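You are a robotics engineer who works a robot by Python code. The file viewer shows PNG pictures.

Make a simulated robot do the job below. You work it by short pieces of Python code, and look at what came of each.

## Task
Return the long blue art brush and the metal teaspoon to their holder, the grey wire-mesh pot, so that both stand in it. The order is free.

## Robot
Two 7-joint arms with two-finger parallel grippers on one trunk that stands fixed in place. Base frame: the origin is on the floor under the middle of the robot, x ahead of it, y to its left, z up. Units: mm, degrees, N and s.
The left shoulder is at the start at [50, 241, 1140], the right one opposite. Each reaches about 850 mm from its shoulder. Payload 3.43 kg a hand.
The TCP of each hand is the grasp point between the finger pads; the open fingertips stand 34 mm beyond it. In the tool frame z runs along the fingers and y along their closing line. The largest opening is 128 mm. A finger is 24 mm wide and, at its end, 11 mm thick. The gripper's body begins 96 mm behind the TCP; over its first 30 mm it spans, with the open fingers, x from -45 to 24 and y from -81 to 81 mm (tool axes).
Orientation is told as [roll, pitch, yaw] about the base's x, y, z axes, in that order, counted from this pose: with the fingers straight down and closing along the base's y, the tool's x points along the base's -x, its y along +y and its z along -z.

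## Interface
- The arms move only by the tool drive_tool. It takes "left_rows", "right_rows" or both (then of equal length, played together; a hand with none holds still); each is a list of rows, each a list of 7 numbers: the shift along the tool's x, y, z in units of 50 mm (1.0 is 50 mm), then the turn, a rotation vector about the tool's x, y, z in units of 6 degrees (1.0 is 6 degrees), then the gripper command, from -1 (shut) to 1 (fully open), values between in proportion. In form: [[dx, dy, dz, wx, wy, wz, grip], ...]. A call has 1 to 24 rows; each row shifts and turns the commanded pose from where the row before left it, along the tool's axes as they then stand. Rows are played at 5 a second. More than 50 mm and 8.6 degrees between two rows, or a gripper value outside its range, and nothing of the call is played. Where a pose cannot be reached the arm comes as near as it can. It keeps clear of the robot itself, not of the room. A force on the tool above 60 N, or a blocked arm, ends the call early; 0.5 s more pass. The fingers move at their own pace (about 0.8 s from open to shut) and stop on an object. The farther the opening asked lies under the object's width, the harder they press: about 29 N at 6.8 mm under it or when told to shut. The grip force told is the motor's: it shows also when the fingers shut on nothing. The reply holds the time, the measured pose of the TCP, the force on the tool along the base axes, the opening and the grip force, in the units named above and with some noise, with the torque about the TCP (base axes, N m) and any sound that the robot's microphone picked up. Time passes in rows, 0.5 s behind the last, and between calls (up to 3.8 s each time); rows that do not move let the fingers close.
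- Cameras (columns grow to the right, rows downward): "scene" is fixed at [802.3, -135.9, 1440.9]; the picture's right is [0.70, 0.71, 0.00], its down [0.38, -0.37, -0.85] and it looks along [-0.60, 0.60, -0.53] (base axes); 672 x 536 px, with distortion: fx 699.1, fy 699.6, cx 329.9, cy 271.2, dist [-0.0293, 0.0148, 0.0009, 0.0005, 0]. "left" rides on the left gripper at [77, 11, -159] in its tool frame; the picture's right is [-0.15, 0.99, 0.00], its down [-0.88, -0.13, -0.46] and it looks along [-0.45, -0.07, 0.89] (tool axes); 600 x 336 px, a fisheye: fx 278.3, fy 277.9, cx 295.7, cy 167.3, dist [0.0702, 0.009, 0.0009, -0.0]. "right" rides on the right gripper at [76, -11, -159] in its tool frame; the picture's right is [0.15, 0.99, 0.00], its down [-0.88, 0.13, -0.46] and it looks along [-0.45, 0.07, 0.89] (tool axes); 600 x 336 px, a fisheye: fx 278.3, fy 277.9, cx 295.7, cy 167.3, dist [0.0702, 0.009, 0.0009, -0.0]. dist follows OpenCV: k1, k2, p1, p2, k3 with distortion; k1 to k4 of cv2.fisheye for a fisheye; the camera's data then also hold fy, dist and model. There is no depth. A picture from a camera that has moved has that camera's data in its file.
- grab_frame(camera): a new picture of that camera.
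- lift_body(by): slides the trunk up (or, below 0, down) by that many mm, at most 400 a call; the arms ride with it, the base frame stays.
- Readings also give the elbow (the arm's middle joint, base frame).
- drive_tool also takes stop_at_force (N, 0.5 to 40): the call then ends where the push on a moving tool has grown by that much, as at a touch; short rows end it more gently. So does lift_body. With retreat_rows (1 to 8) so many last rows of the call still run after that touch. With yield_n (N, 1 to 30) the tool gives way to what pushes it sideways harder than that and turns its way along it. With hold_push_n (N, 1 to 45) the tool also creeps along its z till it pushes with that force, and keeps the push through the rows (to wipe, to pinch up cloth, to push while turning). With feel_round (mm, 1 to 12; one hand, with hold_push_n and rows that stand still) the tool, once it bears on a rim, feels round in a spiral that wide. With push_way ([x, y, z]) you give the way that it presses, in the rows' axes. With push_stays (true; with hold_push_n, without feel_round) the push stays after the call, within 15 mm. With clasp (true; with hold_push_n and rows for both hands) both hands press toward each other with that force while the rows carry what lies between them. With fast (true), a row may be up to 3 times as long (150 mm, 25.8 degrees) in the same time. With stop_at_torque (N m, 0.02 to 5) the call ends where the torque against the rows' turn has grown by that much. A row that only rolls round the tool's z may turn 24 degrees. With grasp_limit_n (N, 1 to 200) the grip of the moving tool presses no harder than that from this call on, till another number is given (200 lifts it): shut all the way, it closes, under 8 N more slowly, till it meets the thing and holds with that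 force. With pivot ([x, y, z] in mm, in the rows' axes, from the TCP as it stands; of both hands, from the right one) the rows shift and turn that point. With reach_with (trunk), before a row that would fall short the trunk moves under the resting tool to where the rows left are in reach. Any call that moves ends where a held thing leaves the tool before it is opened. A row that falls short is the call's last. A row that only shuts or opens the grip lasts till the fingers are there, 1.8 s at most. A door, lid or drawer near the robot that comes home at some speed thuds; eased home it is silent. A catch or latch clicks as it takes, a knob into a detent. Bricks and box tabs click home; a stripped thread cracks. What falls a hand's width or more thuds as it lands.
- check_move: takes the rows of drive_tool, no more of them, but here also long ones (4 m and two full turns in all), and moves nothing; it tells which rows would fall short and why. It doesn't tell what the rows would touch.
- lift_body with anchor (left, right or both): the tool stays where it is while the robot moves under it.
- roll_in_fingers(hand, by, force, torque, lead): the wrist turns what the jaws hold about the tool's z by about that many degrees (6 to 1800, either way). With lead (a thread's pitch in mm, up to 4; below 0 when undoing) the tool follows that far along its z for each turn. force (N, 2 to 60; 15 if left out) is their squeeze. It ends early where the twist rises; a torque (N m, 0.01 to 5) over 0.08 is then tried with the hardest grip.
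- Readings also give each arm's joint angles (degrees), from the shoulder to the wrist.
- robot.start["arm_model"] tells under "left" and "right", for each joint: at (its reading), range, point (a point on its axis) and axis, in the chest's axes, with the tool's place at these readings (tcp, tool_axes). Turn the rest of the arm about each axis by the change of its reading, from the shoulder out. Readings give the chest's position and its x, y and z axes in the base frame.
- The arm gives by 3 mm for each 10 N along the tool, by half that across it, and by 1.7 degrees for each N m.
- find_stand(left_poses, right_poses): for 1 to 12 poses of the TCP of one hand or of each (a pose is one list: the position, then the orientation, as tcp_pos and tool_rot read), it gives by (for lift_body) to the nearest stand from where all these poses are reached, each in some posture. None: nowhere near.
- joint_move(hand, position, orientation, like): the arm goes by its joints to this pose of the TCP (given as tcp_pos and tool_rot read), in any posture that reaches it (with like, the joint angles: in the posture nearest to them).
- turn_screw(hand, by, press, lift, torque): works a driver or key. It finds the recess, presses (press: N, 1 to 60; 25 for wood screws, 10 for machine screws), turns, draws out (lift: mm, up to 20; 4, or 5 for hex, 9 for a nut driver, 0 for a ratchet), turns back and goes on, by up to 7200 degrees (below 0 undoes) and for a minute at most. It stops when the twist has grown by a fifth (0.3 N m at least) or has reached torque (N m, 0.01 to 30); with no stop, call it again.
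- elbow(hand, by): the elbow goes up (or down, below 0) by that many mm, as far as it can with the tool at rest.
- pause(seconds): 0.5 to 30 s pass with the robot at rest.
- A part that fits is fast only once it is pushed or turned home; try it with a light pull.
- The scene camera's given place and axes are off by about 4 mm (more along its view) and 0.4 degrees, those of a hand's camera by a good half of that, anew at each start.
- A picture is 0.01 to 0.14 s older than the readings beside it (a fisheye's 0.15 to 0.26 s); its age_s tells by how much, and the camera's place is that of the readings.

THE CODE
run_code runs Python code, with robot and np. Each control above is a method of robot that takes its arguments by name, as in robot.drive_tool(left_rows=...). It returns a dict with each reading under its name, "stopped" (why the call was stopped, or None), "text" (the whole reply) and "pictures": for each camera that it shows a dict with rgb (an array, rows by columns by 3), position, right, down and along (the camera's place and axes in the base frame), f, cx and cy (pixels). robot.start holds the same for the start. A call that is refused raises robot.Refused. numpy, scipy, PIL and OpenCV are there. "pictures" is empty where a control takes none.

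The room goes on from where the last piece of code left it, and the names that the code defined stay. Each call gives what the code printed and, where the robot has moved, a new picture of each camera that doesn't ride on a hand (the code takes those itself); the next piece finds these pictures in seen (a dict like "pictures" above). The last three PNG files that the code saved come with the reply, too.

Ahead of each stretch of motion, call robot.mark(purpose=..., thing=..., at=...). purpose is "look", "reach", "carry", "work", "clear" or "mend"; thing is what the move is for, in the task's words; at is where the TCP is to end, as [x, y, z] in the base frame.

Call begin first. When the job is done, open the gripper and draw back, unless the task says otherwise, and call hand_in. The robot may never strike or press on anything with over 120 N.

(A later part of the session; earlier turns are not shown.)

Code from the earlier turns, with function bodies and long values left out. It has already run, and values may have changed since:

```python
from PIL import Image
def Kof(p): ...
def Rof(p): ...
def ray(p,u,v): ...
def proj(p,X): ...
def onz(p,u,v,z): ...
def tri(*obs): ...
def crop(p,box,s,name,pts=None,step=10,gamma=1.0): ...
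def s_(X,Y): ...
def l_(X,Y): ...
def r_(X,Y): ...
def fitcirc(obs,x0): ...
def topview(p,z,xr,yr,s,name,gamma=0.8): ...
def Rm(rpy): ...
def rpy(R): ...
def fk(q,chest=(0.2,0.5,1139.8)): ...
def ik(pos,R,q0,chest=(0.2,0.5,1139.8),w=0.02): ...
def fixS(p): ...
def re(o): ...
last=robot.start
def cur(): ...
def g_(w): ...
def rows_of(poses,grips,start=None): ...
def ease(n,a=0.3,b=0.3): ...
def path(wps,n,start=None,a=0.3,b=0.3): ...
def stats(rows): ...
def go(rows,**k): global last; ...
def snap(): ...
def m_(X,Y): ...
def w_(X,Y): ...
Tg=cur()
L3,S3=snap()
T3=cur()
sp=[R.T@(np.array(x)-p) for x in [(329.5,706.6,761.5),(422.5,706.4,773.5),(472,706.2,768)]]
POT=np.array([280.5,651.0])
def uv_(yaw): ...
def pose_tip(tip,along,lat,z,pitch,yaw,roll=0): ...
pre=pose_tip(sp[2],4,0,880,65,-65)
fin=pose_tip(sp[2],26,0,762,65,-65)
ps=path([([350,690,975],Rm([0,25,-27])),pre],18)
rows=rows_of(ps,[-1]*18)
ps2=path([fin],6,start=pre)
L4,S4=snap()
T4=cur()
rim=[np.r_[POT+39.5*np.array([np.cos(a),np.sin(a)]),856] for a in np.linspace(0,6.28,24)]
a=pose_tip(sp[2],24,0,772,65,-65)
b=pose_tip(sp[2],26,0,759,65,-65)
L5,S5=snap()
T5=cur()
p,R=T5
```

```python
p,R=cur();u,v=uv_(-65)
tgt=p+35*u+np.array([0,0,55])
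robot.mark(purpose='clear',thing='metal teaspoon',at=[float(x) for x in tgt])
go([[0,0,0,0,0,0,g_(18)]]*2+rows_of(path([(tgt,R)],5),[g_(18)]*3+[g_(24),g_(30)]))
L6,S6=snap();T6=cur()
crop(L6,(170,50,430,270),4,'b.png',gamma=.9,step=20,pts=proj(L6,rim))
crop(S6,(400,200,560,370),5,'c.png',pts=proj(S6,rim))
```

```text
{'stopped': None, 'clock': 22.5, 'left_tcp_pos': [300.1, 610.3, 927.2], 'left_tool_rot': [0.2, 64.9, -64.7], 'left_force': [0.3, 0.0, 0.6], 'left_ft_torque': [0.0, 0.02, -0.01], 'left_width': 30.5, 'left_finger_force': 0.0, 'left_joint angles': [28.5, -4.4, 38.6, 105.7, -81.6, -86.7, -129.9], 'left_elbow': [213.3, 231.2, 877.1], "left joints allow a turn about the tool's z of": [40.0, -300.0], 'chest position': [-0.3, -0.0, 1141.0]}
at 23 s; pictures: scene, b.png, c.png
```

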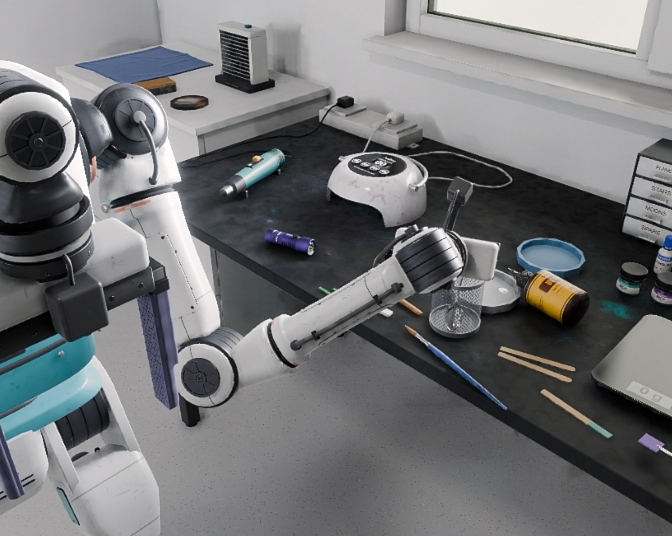

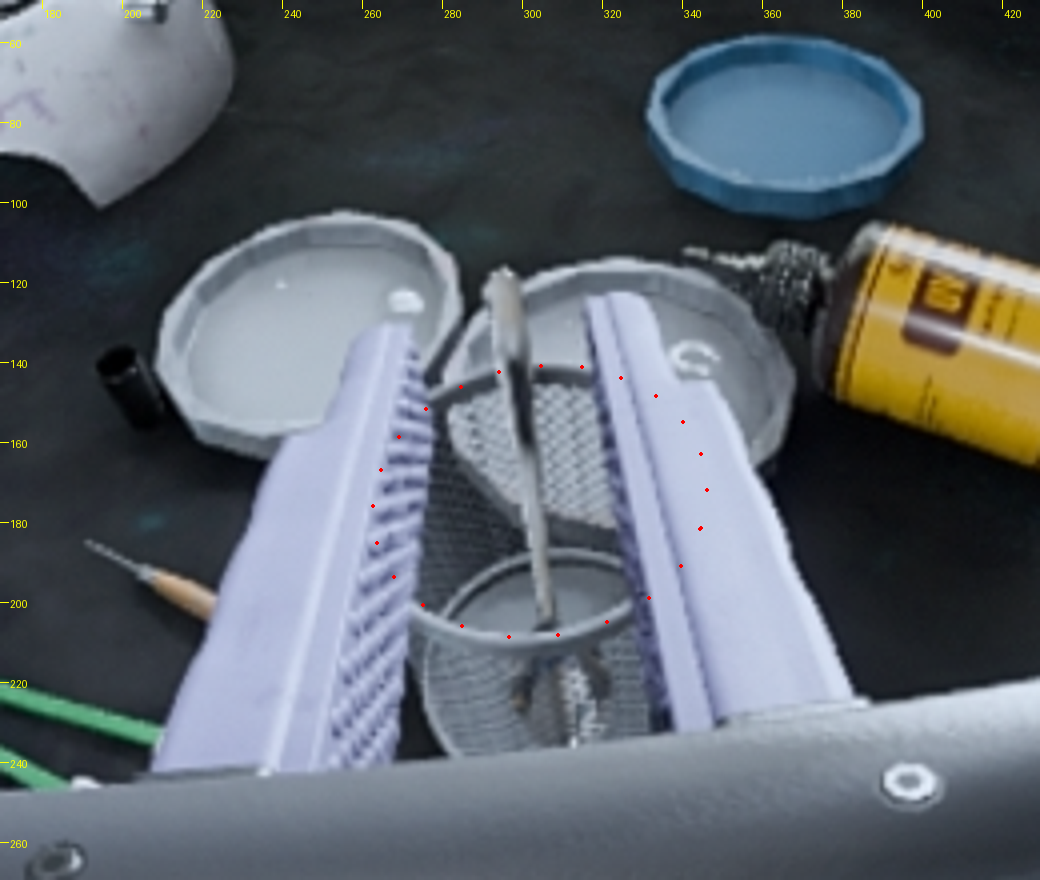

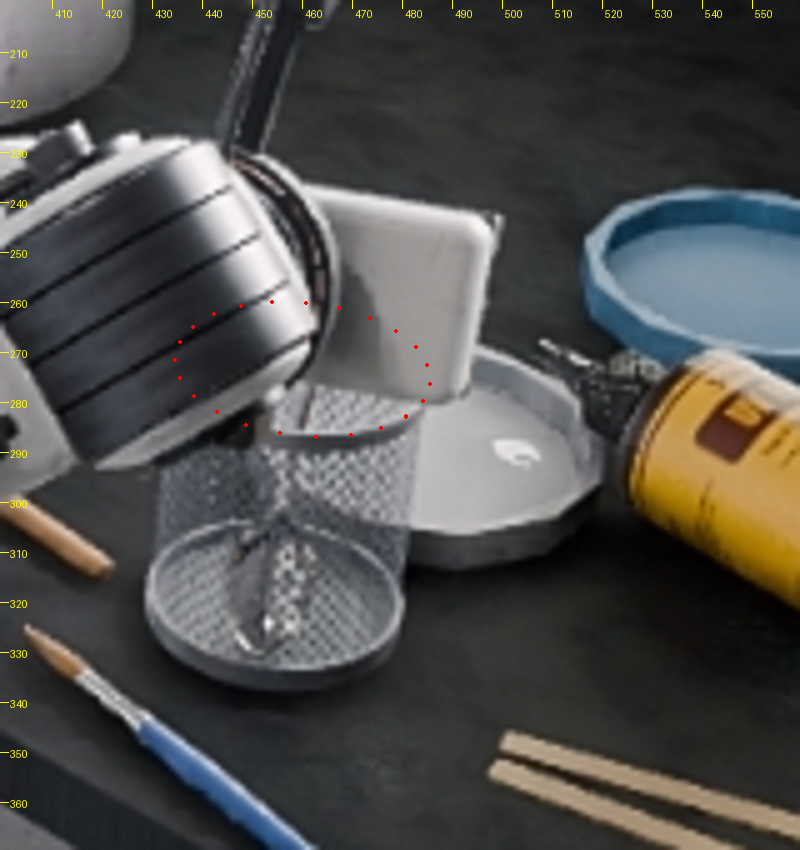

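```python
Rb=Rm([0,-7,-11])
ps=path([([310,575,920],Rm([0,22,-33])),([312,565.5,865],Rb)],17,a=.25,b=.25)
rows=rows_of(ps,[g_(30)]*17);stats(rows)
ps2=path([([312,565.5,796],Rb)],5,start=ps[-1])
print(robot.check_move(left_rows=rows_of(ps+ps2,[g_(30)]*22))['text'])
def hand_pts(w):
    a=[(x,s*y,z) for x in(-12,0,12) for s in(-1,1) for z in np.arange(-96,35,5) for y in (w/2,w/2+(11 if z>-4 else 18))]
    a+=[(x,y,z) for x in(-45,-20,0,24) for y in np.arange(-81,82,9) for z in(-96,-126)]
    return np.array(a,float)
def clear_pot(p,R,w):
    X=p+hand_pts(w)@R.T;dr=np.maximum(np.linalg.norm(X[:,:2]-POT,axis=1)-42,0);dz=np.maximum(X[:,2]-859,0)
    return np.hypot(dr,dz).min()
print([round(clear_pot(p,R,30)) for p,R in ps+ps2])
```

```text
rows 17 max mm 12.3 max deg 7.1
every row is in reach
[43, 42, 40, 38, 36, 34, 34, 34, 34, 33, 27, 20, 18, 21, 21, 19, 18, 15, 14, 12, 11, 11]
at 23 s; pictures: scene
```

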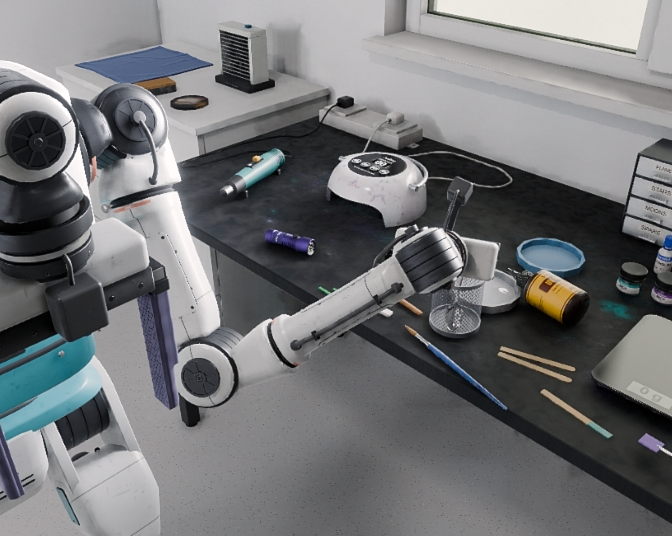

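```python
robot.mark(purpose='reach',thing='long blue art brush',at=[318,564.5,795.5])
Rb=Rm([0,-6,-11])
ps=path([([312,580,922],Rm([0,25,-35])),([318,564.5,895],Rb)],16,a=.25,b=.25)
rows=rows_of(ps,[g_(26)]*16);stats(rows)
print([round(clear_pot(p,R,26)) for p,R in ps],clear_pot(np.array([318,564.5,795]),Rb,26))
go(rows)
L7,S7=snap();T7=cur()
crop(L7,(0,0,600,336),2,'b.png',gamma=.8,step=50,pts=proj(L7,rim))
topview(L7,764.5,(220,480),(510,640),5,'a.png',0.7)
crop(S7,(380,200,560,420),5,'c.png',pts=proj(S7,rim))
```

```text
rows 16 max mm 6.5 max deg 7.4
[43, 42, 40, 38, 35, 34, 33, 34, 34, 32, 28, 26, 25, 26, 28, 28] 16.100503996443628
{'stopped': None, 'clock': 26.0, 'left_tcp_pos': [318.9, 564.4, 894.4], 'left_tool_rot': [0.2, -5.7, -11.0], 'left_force': [-1.0, 0.2, 0.2], 'left_ft_torque': [0.0, 0.03, 0.01], 'left_width': 26.7, 'left_finger_force': 0.1, 'left_joint angles': [81.6, 2.8, 85.4, 103.5, -77.7, -99.2, -115.7], 'left_elbow': [356.8, 276.2, 1096.1], "left joints allow a turn about the tool's z of": [60.0, -290.0], 'chest position': [-0.2, 0.7, 1139.9]}
at 26 s; pictures: scene, b.png, a.png, c.png
```

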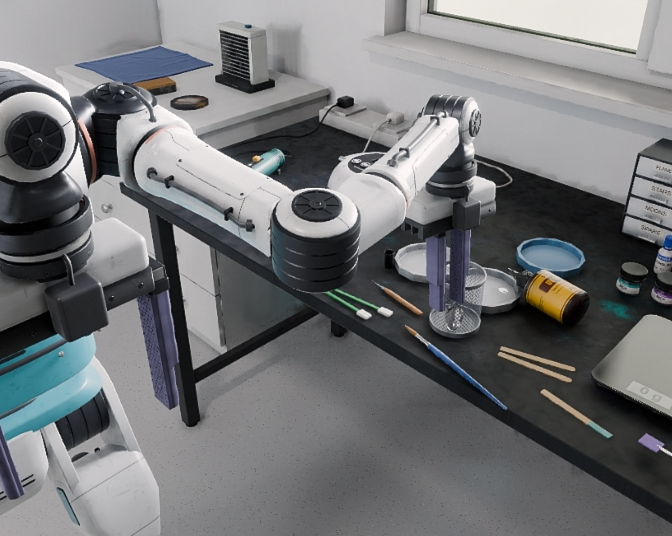

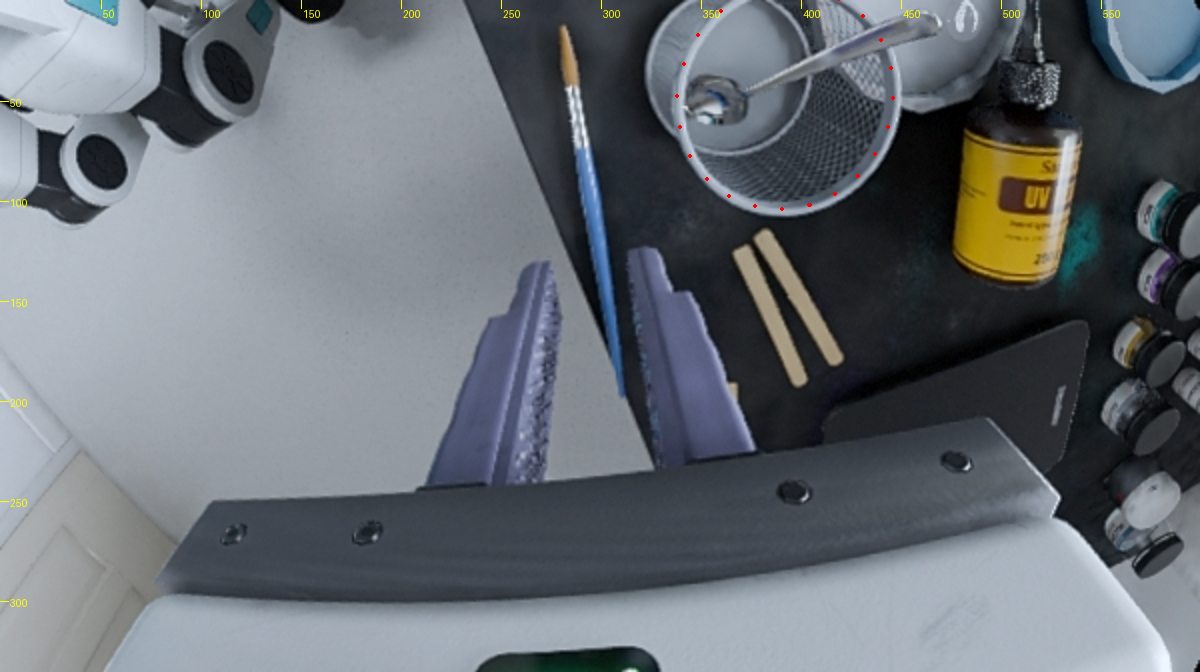

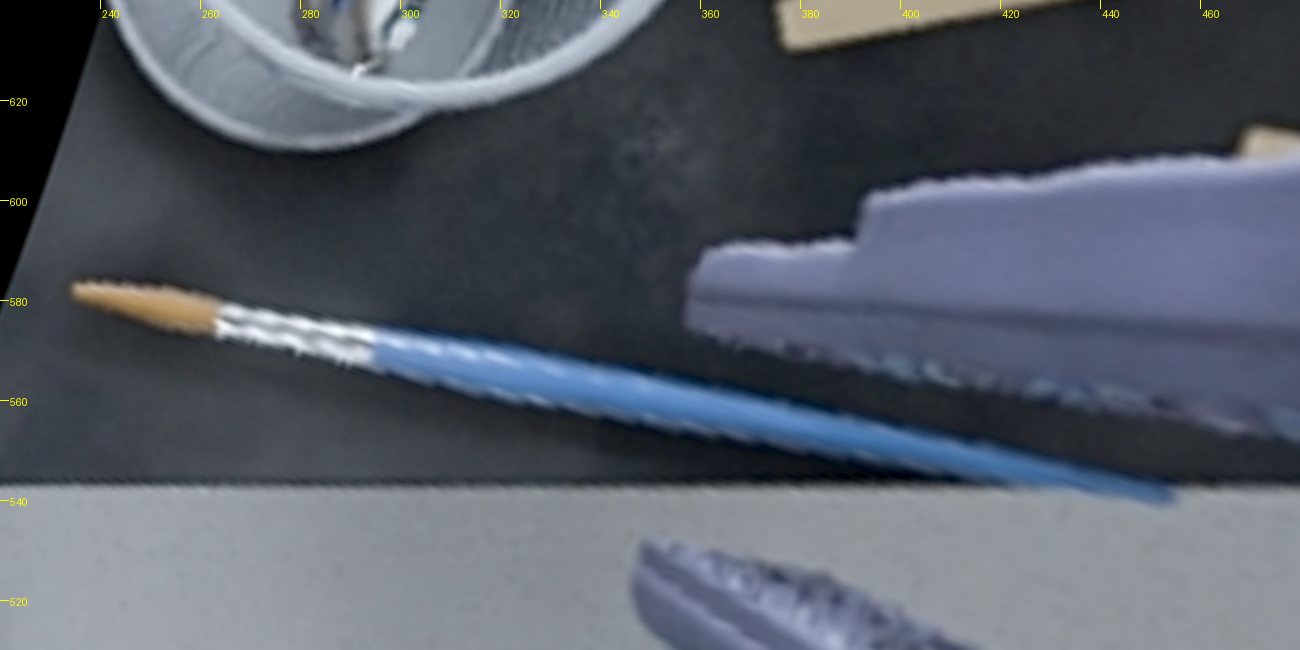

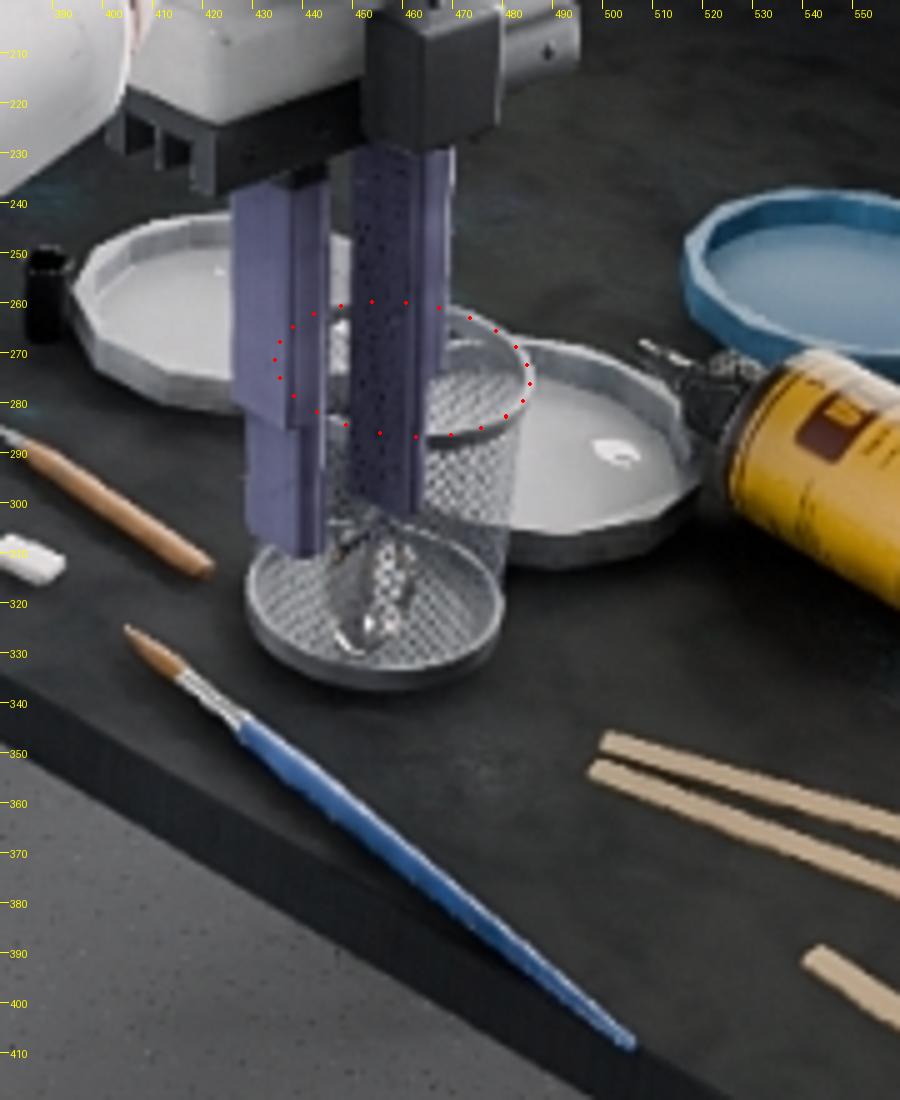

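```python
Rb=Rm([0,-4,-10.5])
go(rows_of(path([([319.7,565.2,801],Rb)],7),[g_(26)]*7))
p,R=cur()
ps=[(p-np.array([0,0,1.2*(i+1)]),R) for i in range(9)]
go(rows_of(ps,[g_(26)]*9),stop_at_force=2.5)
L8,S8=snap();T8=cur()
crop(L8,(200,20,480,250),4,'b.png',gamma=.7,step=20)
crop(S8,(380,230,540,420),5,'c.png')
```

```text
{'stopped': None, 'clock': 27.7, 'left_tcp_pos': [318.9, 564.7, 802.7], 'left_tool_rot': [-0.1, -4.4, -10.5], 'left_force': [-0.3, 0.2, 1.3], 'left_ft_torque': [0.04, 0.02, 0.02], 'left_width': 26.7, 'left_finger_force': 0.0, 'left_joint angles': [72.8, 1.8, 94.3, 99.5, -68.4, -91.0, -112.6], 'left_elbow': [344.1, 271.0, 1045.4], "left joints allow a turn about the tool's z of": [70.0, -290.0], 'chest position': [-0.2, 0.8, 1139.9]}
{'stopped': "stopped in row 7 (left hand): the force on the tool changed by as much as was asked; the commanded pose now lies on the row's line, as far along as the tool got", 'clock': 29.7, 'left_tcp_pos': [318.2, 565.2, 794.9], 'left_tool_rot': [0.0, -4.4, -10.5], 'left_force': [-1.3, 0.6, -0.7], 'left_ft_torque': [-0.02, 0.01, -0.03], 'left_width': 26.7, 'left_finger_force': 0.1, 'left_joint angles': [72.8, 1.7, 95.6, 99.2, -68.1, -89.6, -112.6], 'left_elbow': [344.8, 266.9, 1046.7], "left joints allow a turn about the tool's z of": [80.0, -290.0], 'chest position': [-0.2, 0.8, 1140.4]}
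at 30 s; pictures: scene, b.png, c.png
```

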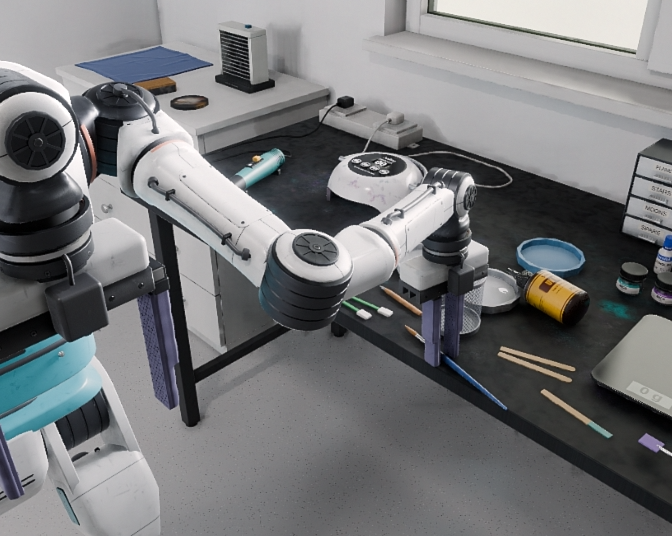

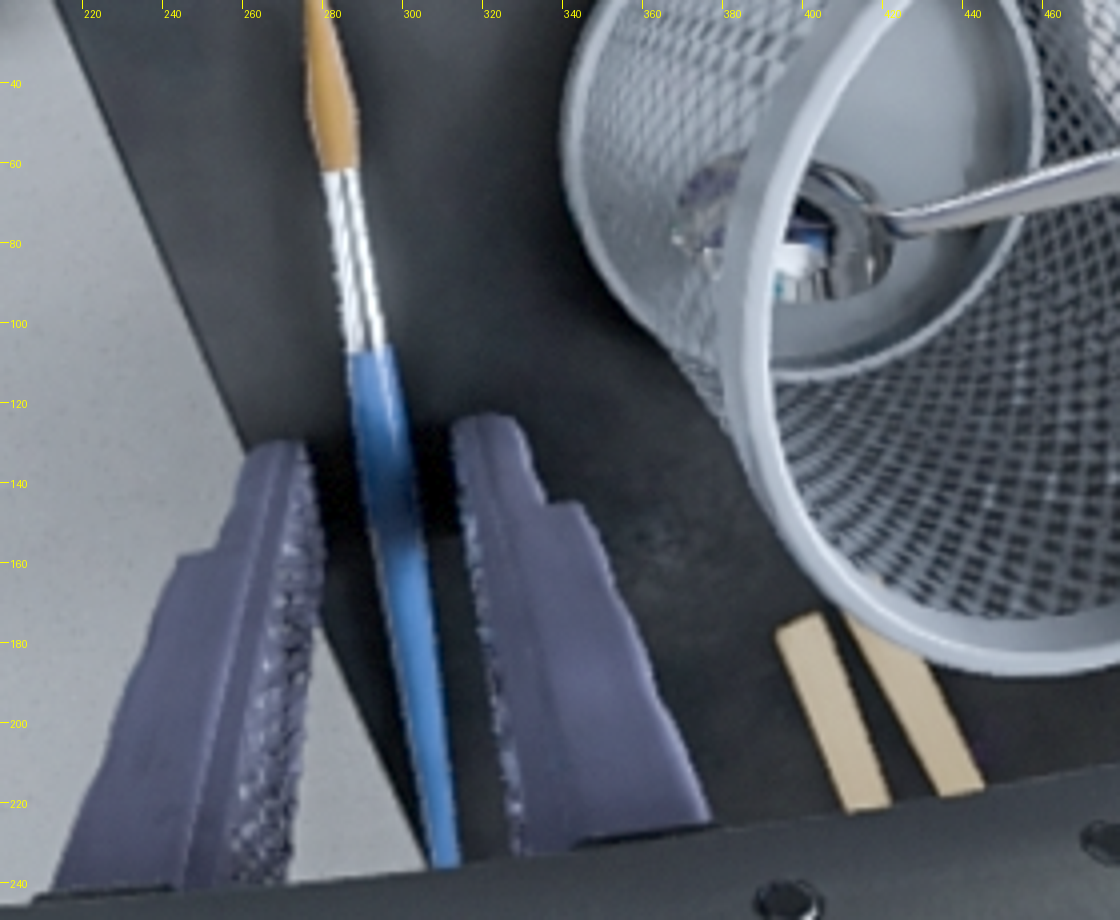

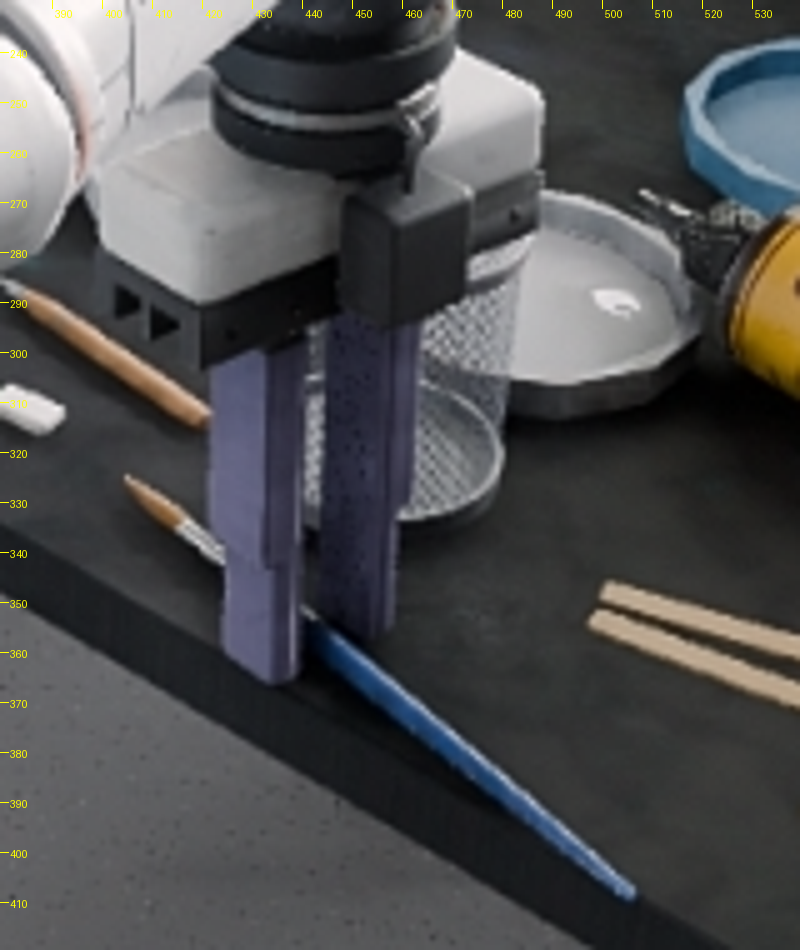

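```python
go([[0,0,0,0,0,0,-1]]*2)
Tb=cur()
if 6<last['left_width']<14:
    robot.mark(purpose='carry',thing='long blue art brush',at=[290,655,900])
    p,R=cur()
    go(rows_of(path([(p+np.array([0,0,80]),R)],6,a=.5,b=.3),[-1]*6))
L9,S9=snap();T9=cur()
p,R=Tb
br=[R.T@(np.array(x)-p) for x in [(234.3,581.2,767),(294.3,570,765.5),(455.5,540.2,761)]]
print(np.round(br,1));p,R=T9
crop(L9,(200,0,480,250),4,'b.png',gamma=.7,step=20,pts=proj(L9,[p+R@x for x in br]))
crop(S9,(380,230,540,420),5,'c.png',pts=proj(S9,[p+R@x for x in br]))
# spoon in the pot
print(tri((L6,170+505/4-.5,50+267/4-.5),(L7,941/2-.5,22/2-.5)))
print(onz(L8,200+672/4-.5,20+240/4-.5,763),tri((L8,200+890/4-.5,20+224/4-.5),(L7,748/2-.5,92/2-.5),(L6,170+546/4-.5,50+622/4-.5)))
```

```text
{'stopped': None, 'clock': 30.6, 'left_tcp_pos': [318.2, 565.2, 794.9], 'left_tool_rot': [0.0, -4.4, -10.5], 'left_force': [-0.3, 0.2, 0.5], 'left_mean force': [0.08, 0.02, -0.05], 'left_ft_torque': [-0.02, 0.0, 0.02], 'left_width': 8.2, 'left_finger_force': 28.8, 'left_joint angles': [72.8, 1.7, 95.6, 99.2, -68.1, -89.6, -112.6], 'left_elbow': [344.8, 266.9, 1046.7], "left joints allow a turn about the tool's z of": [80.0, -290.0], 'chest position': [-0.2, 0.8, 1140.4]}
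{'stopped': 'stopped in row 6 (left hand): the held thing left the tool; the commanded pose is now the measured one', 'clock': 32.4, 'left_tcp_pos': [320.6, 564.1, 875.0], 'left_tool_rot': [-0.3, -4.2, -10.4], 'left_force': [0.9, 0.5, -0.3], 'left_ft_torque': [0.0, -0.04, 0.01], 'left_width': 0.0, 'left_finger_force': 20.7, 'left_joint angles': [79.0, 2.2, 86.7, 102.1, -76.3, -97.8, -113.6], 'left_elbow': [356.4, 271.6, 1083.8], "left joints allow a turn about the tool's z of": [60.0, -280.0], 'chest position': [-0.2, 0.8, 1140.4]}
[[  87.3    0.4   21.3]
 [  26.6    0.4   27.4]
 [-136.5    0.4   44.5]]
(array([259.9, 693.7, 884.9]), [1.0, 1.0])
[290.71038922 624.06206432 763.        ] (array([282. , 645.1, 808.8]), [0.4, 3.3, 3.3])
at 32 s; pictures: scene, b.png, c.png
```

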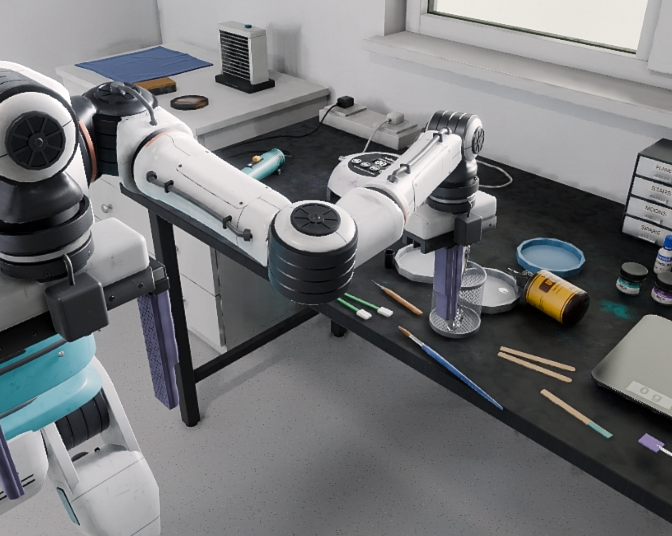

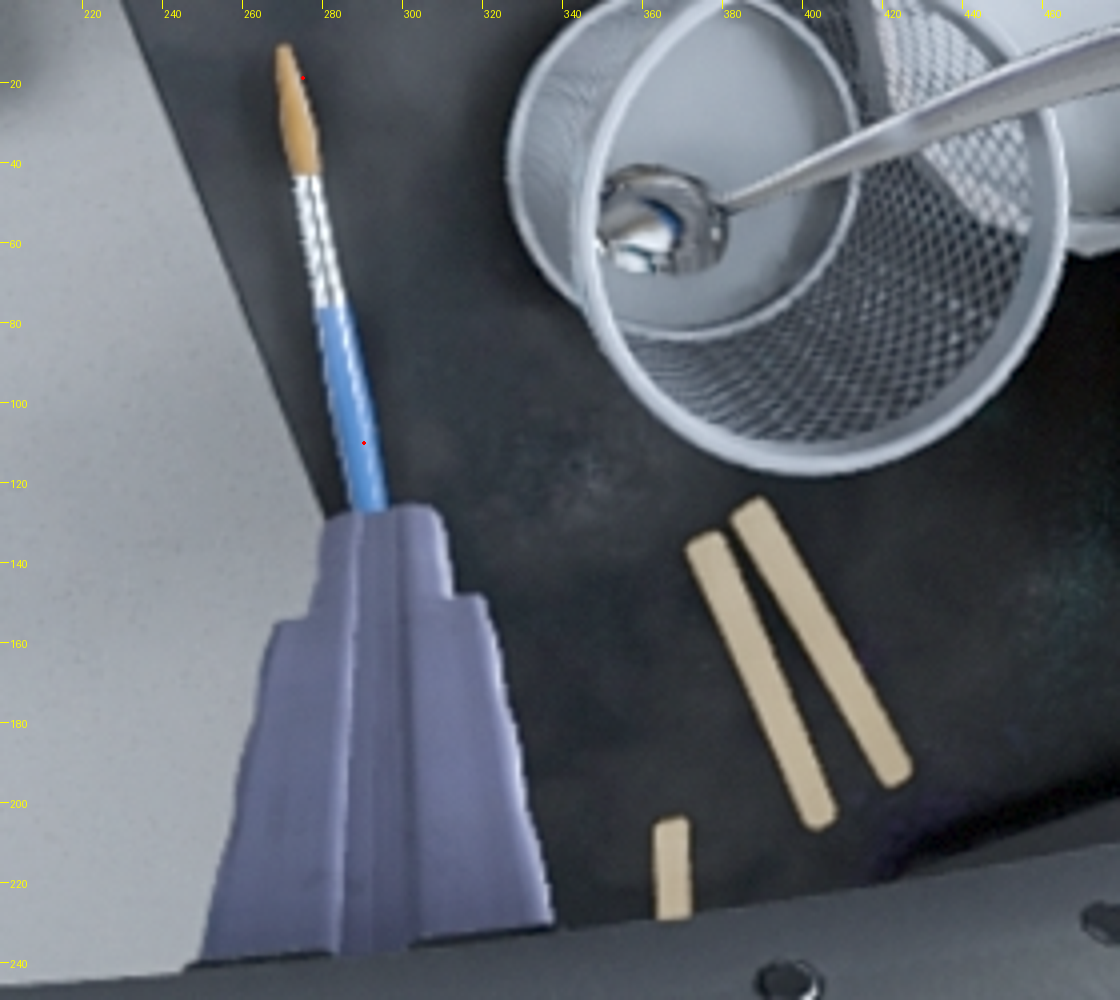

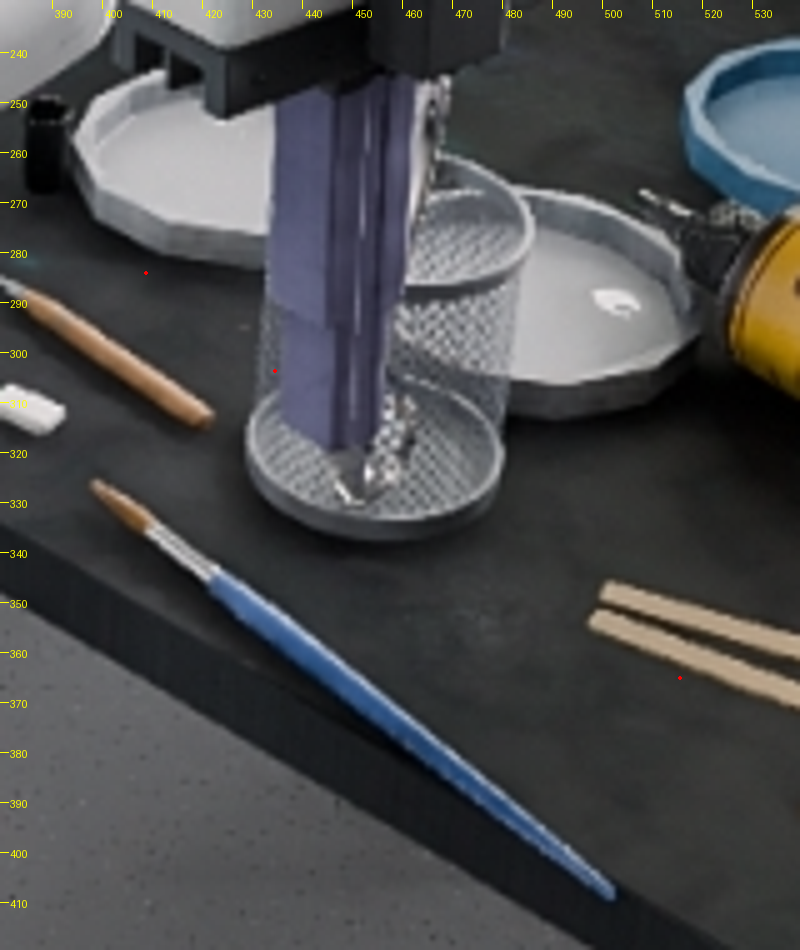

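```python
print(last['text'][:700]); print([k for k in last])
L10,S10=snap()
topview(L10,764.3,(215,400),(520,630),7,'a.png',0.7)
a0=topview(S7,764.3,(215,480),(520,600),5,None,0.7);a1=topview(S9,764.3,(215,480),(520,600),5,None,0.7);a2=topview(S10,764.3,(215,480),(520,600),5,None,0.7)
Image.fromarray(np.vstack([a0,a1,a2])).save('b.png')
topview(L8,764.3,(215,400),(520,630),7,'c.png',0.7)
```

```text
clock: 32.4
left_tcp_pos: [320.6, 564.1, 875.0]
left_tool_rot: [-0.3, -4.2, -10.4]
left_force: [0.9, 0.5, -0.3]
left_ft_torque: [0.0, -0.04, 0.01]
left_width: 0.0
left_finger_force: 20.7
left_joint angles: [79.0, 2.2, 86.7, 102.1, -76.3, -97.8, -113.6]
left_elbow: [356.4, 271.6, 1083.8]
right_tcp_pos: [372.6, 9.2, 1054.4]
right_tool_rot: [0.0, -0.1, 0.0]
right_force: [-0.3, -0.2, 0.1]
right_ft_torque: [0.02, 0.01, 0.0]
right_width: 128.2
right_finger_force: 0.1
right_joint angles: [104.9, 11.2, -78.9, 96.7, -73.5, 101.7, -91.3]
right_elbow: [348.1, -279.3, 1226.3]
left joints allow a turn about the tool's z of: [60.0, -280.0]
trunk travel left (down, up): [-312.0, 89.0]
chest position: [-0.2
['stopped', 'text', 'clock', 'left_tcp_pos', 'left_tool_rot', 'left_force', 'left_ft_torque', 'left_width', 'left_finger_force', 'left_joint angles', 'left_elbow', 'right_tcp_pos', 'right_tool_rot', 'right_force', 'right_ft_torque', 'right_width', 'right_finger_force', 'right_joint angles', 'right_elbow', "left joints allow a turn about the tool's z of", 'trunk travel left (down, up)', 'chest position', 'chest axes', 'stopped in row 6 (left hand)', 'pictures']
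at 32 s; pictures: a.png, b.png, c.png
```

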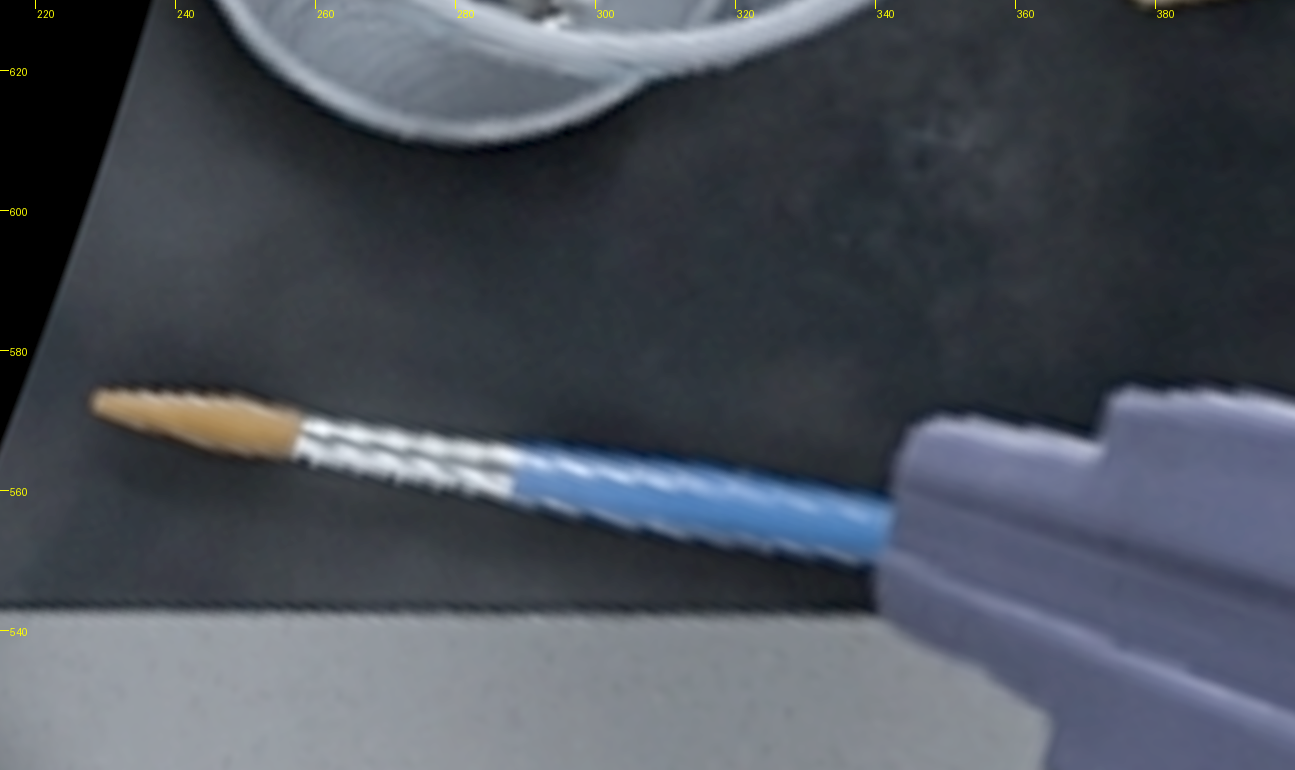

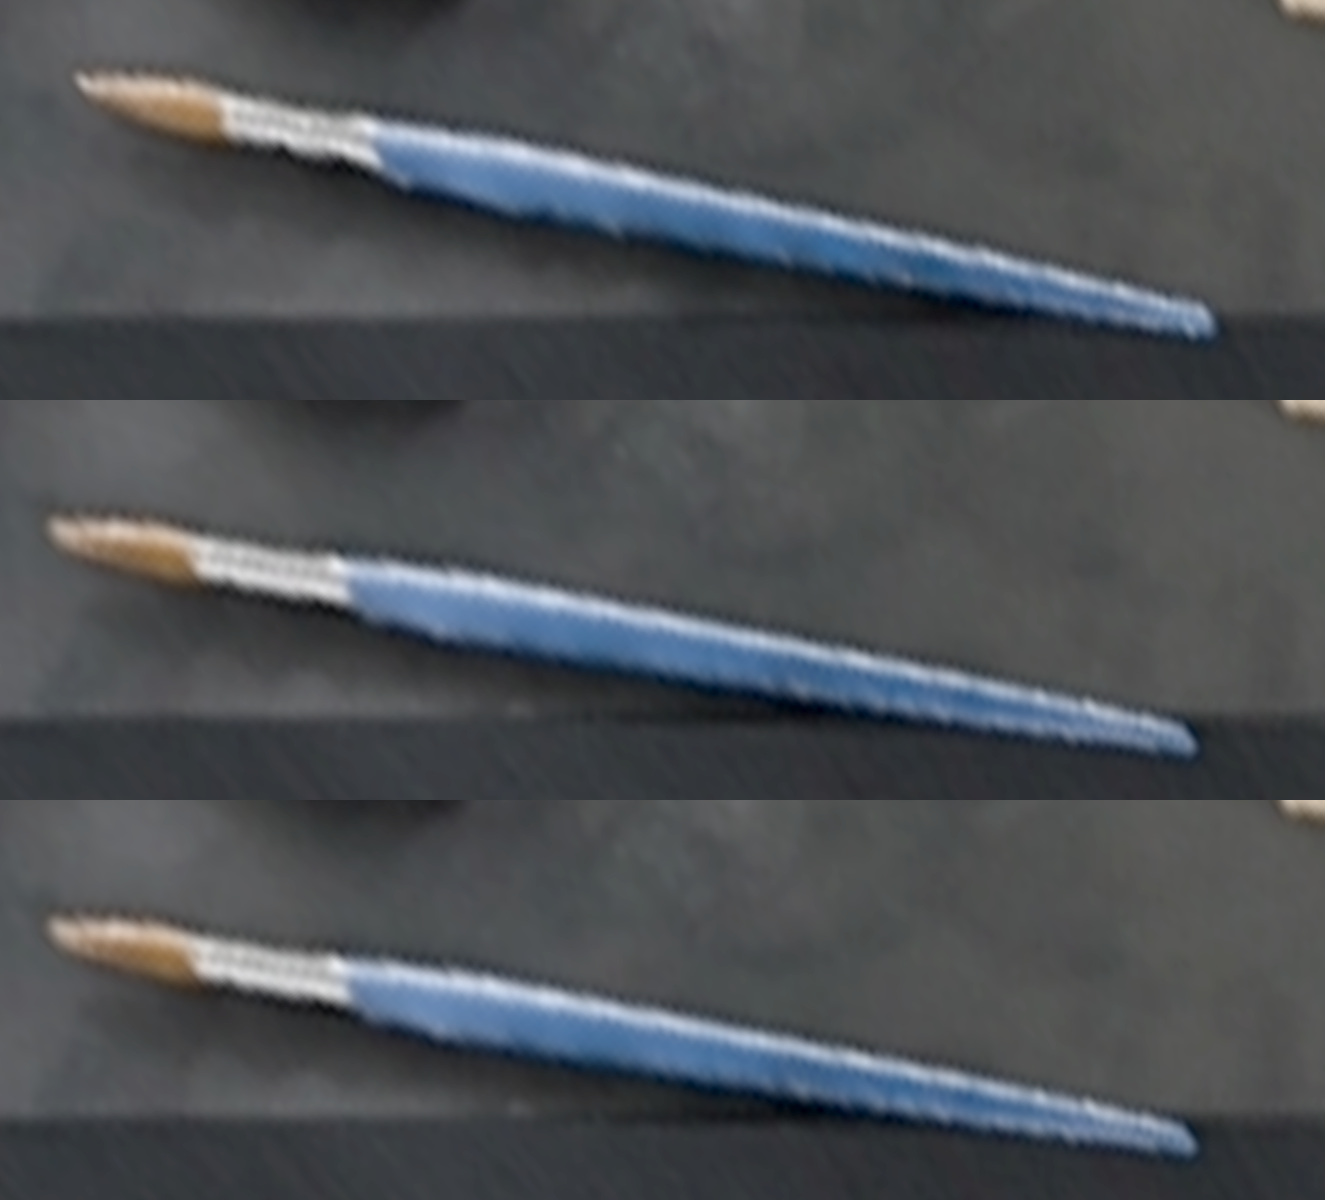

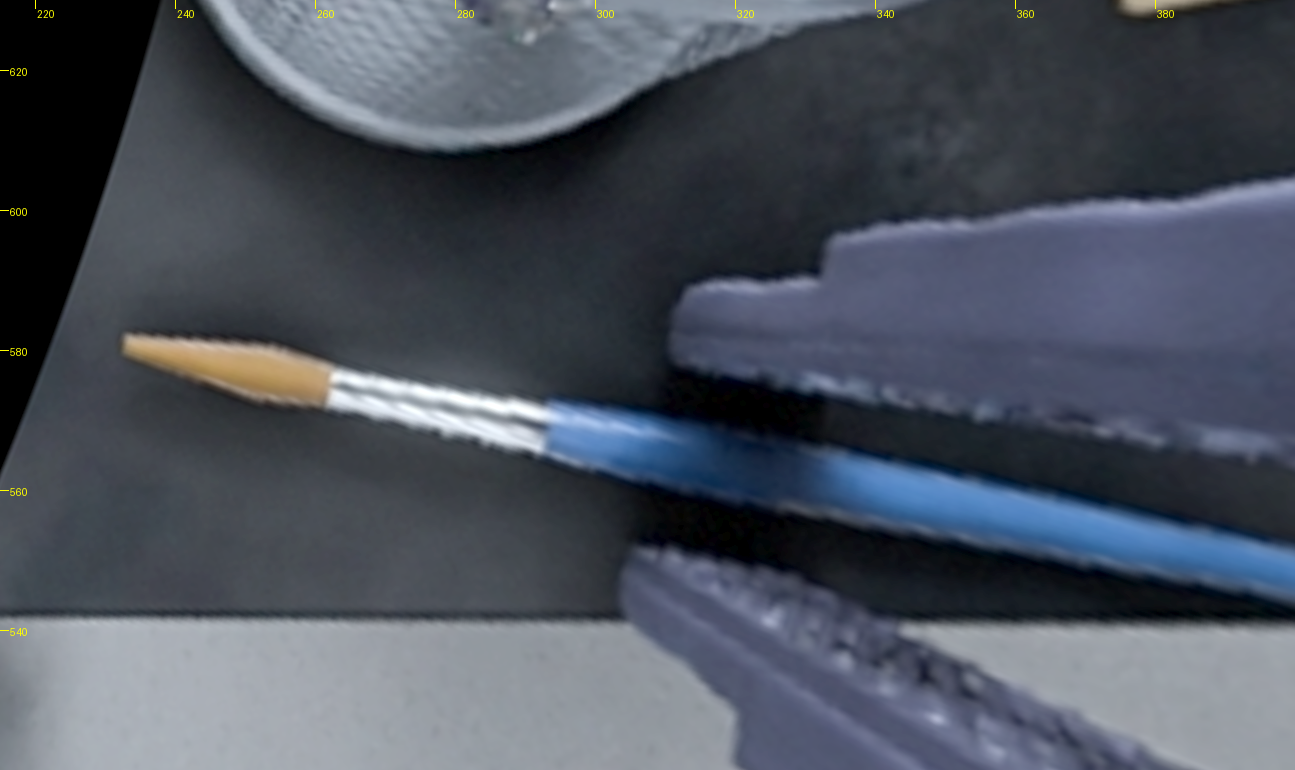

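```python
robot.mark(purpose='mend',thing='long blue art brush',at=[321,556.6,793])
Rb=Rm([0,0,-9.3])
go(rows_of(path([([321,556.6,812],Rb)],7,a=.5),[g_(22)]*7))
L11,S11=snap();T11=cur()
topview(L11,764.3,(215,400),(520,630),7,'a.png',0.7)
```

```text
{'stopped': None, 'clock': 34.3, 'left_tcp_pos': [320.8, 557.8, 811.1], 'left_tool_rot': [0.0, -0.2, -9.6], 'left_force': [0.0, -0.4, 0.2], 'left_ft_torque': [-0.01, 0.01, 0.0], 'left_width': 22.0, 'left_finger_force': 0.0, 'left_joint angles': [72.4, -0.7, 91.2, 99.2, -72.2, -91.4, -108.0], 'left_elbow': [344.5, 259.8, 1045.0], "left joints allow a turn about the tool's z of": [70.0, -280.0], 'chest position': [-0.2, 0.8, 1140.4]}
at 34 s; pictures: scene, a.png
```

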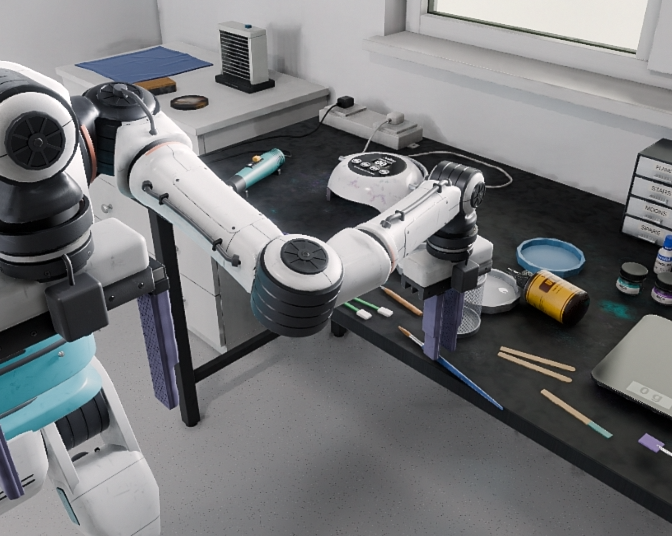

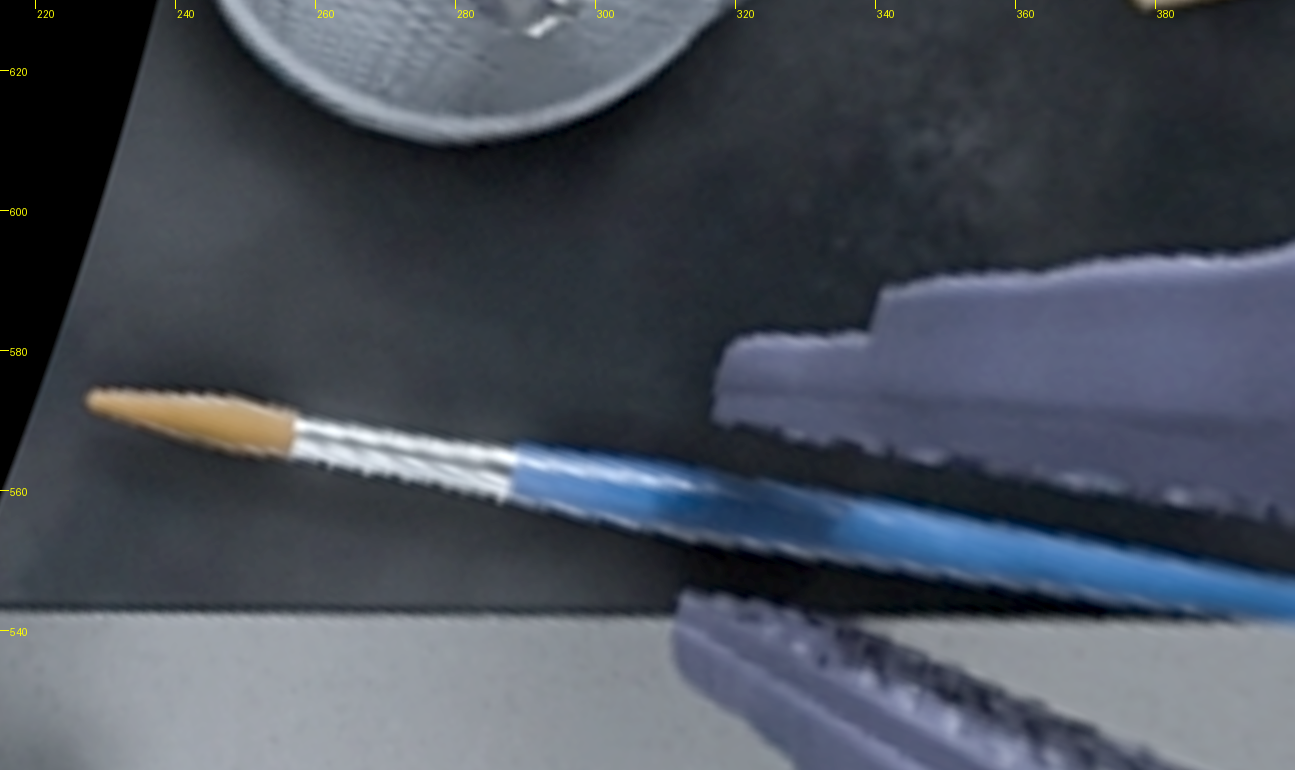

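```python
p,R=cur()
zs=[807,803,799.5,797,795.5,794.3,793.1,791.9,790.7,789.5,788.3,787.1]
ps=[(np.array([320.8,557.3,z]),Rb) for z in zs]
go(rows_of(ps,[g_(22)]*len(zs)),stop_at_force=5)
L12,S12=snap();T12=cur()
crop(L12,(240,80,360,200),8,'b.png',gamma=.6,step=20)
crop(S12,(400,320,480,390),11,'c.png',gamma=.7)
```

```text
{'stopped': "stopped in row 10 (left hand): the force on the tool changed by as much as was asked; the commanded pose now lies on the row's line, as far along as the tool got", 'clock': 36.8, 'left_tcp_pos': [320.2, 556.6, 794.0], 'left_tool_rot': [0.3, 0.2, -9.1], 'left_force': [-0.3, 0.6, 0.9], 'left_ft_torque': [-0.01, 0.0, -0.03], 'left_width': 22.3, 'left_finger_force': 0.2, 'left_joint angles': [70.6, -1.1, 92.6, 98.4, -70.6, -89.7, -106.8], 'left_elbow': [344.2, 255.2, 1037.7], "left joints allow a turn about the tool's z of": [80.0, -280.0], 'chest position': [-0.2, 0.7, 1140.3]}
at 37 s; pictures: scene, b.png, c.png
```

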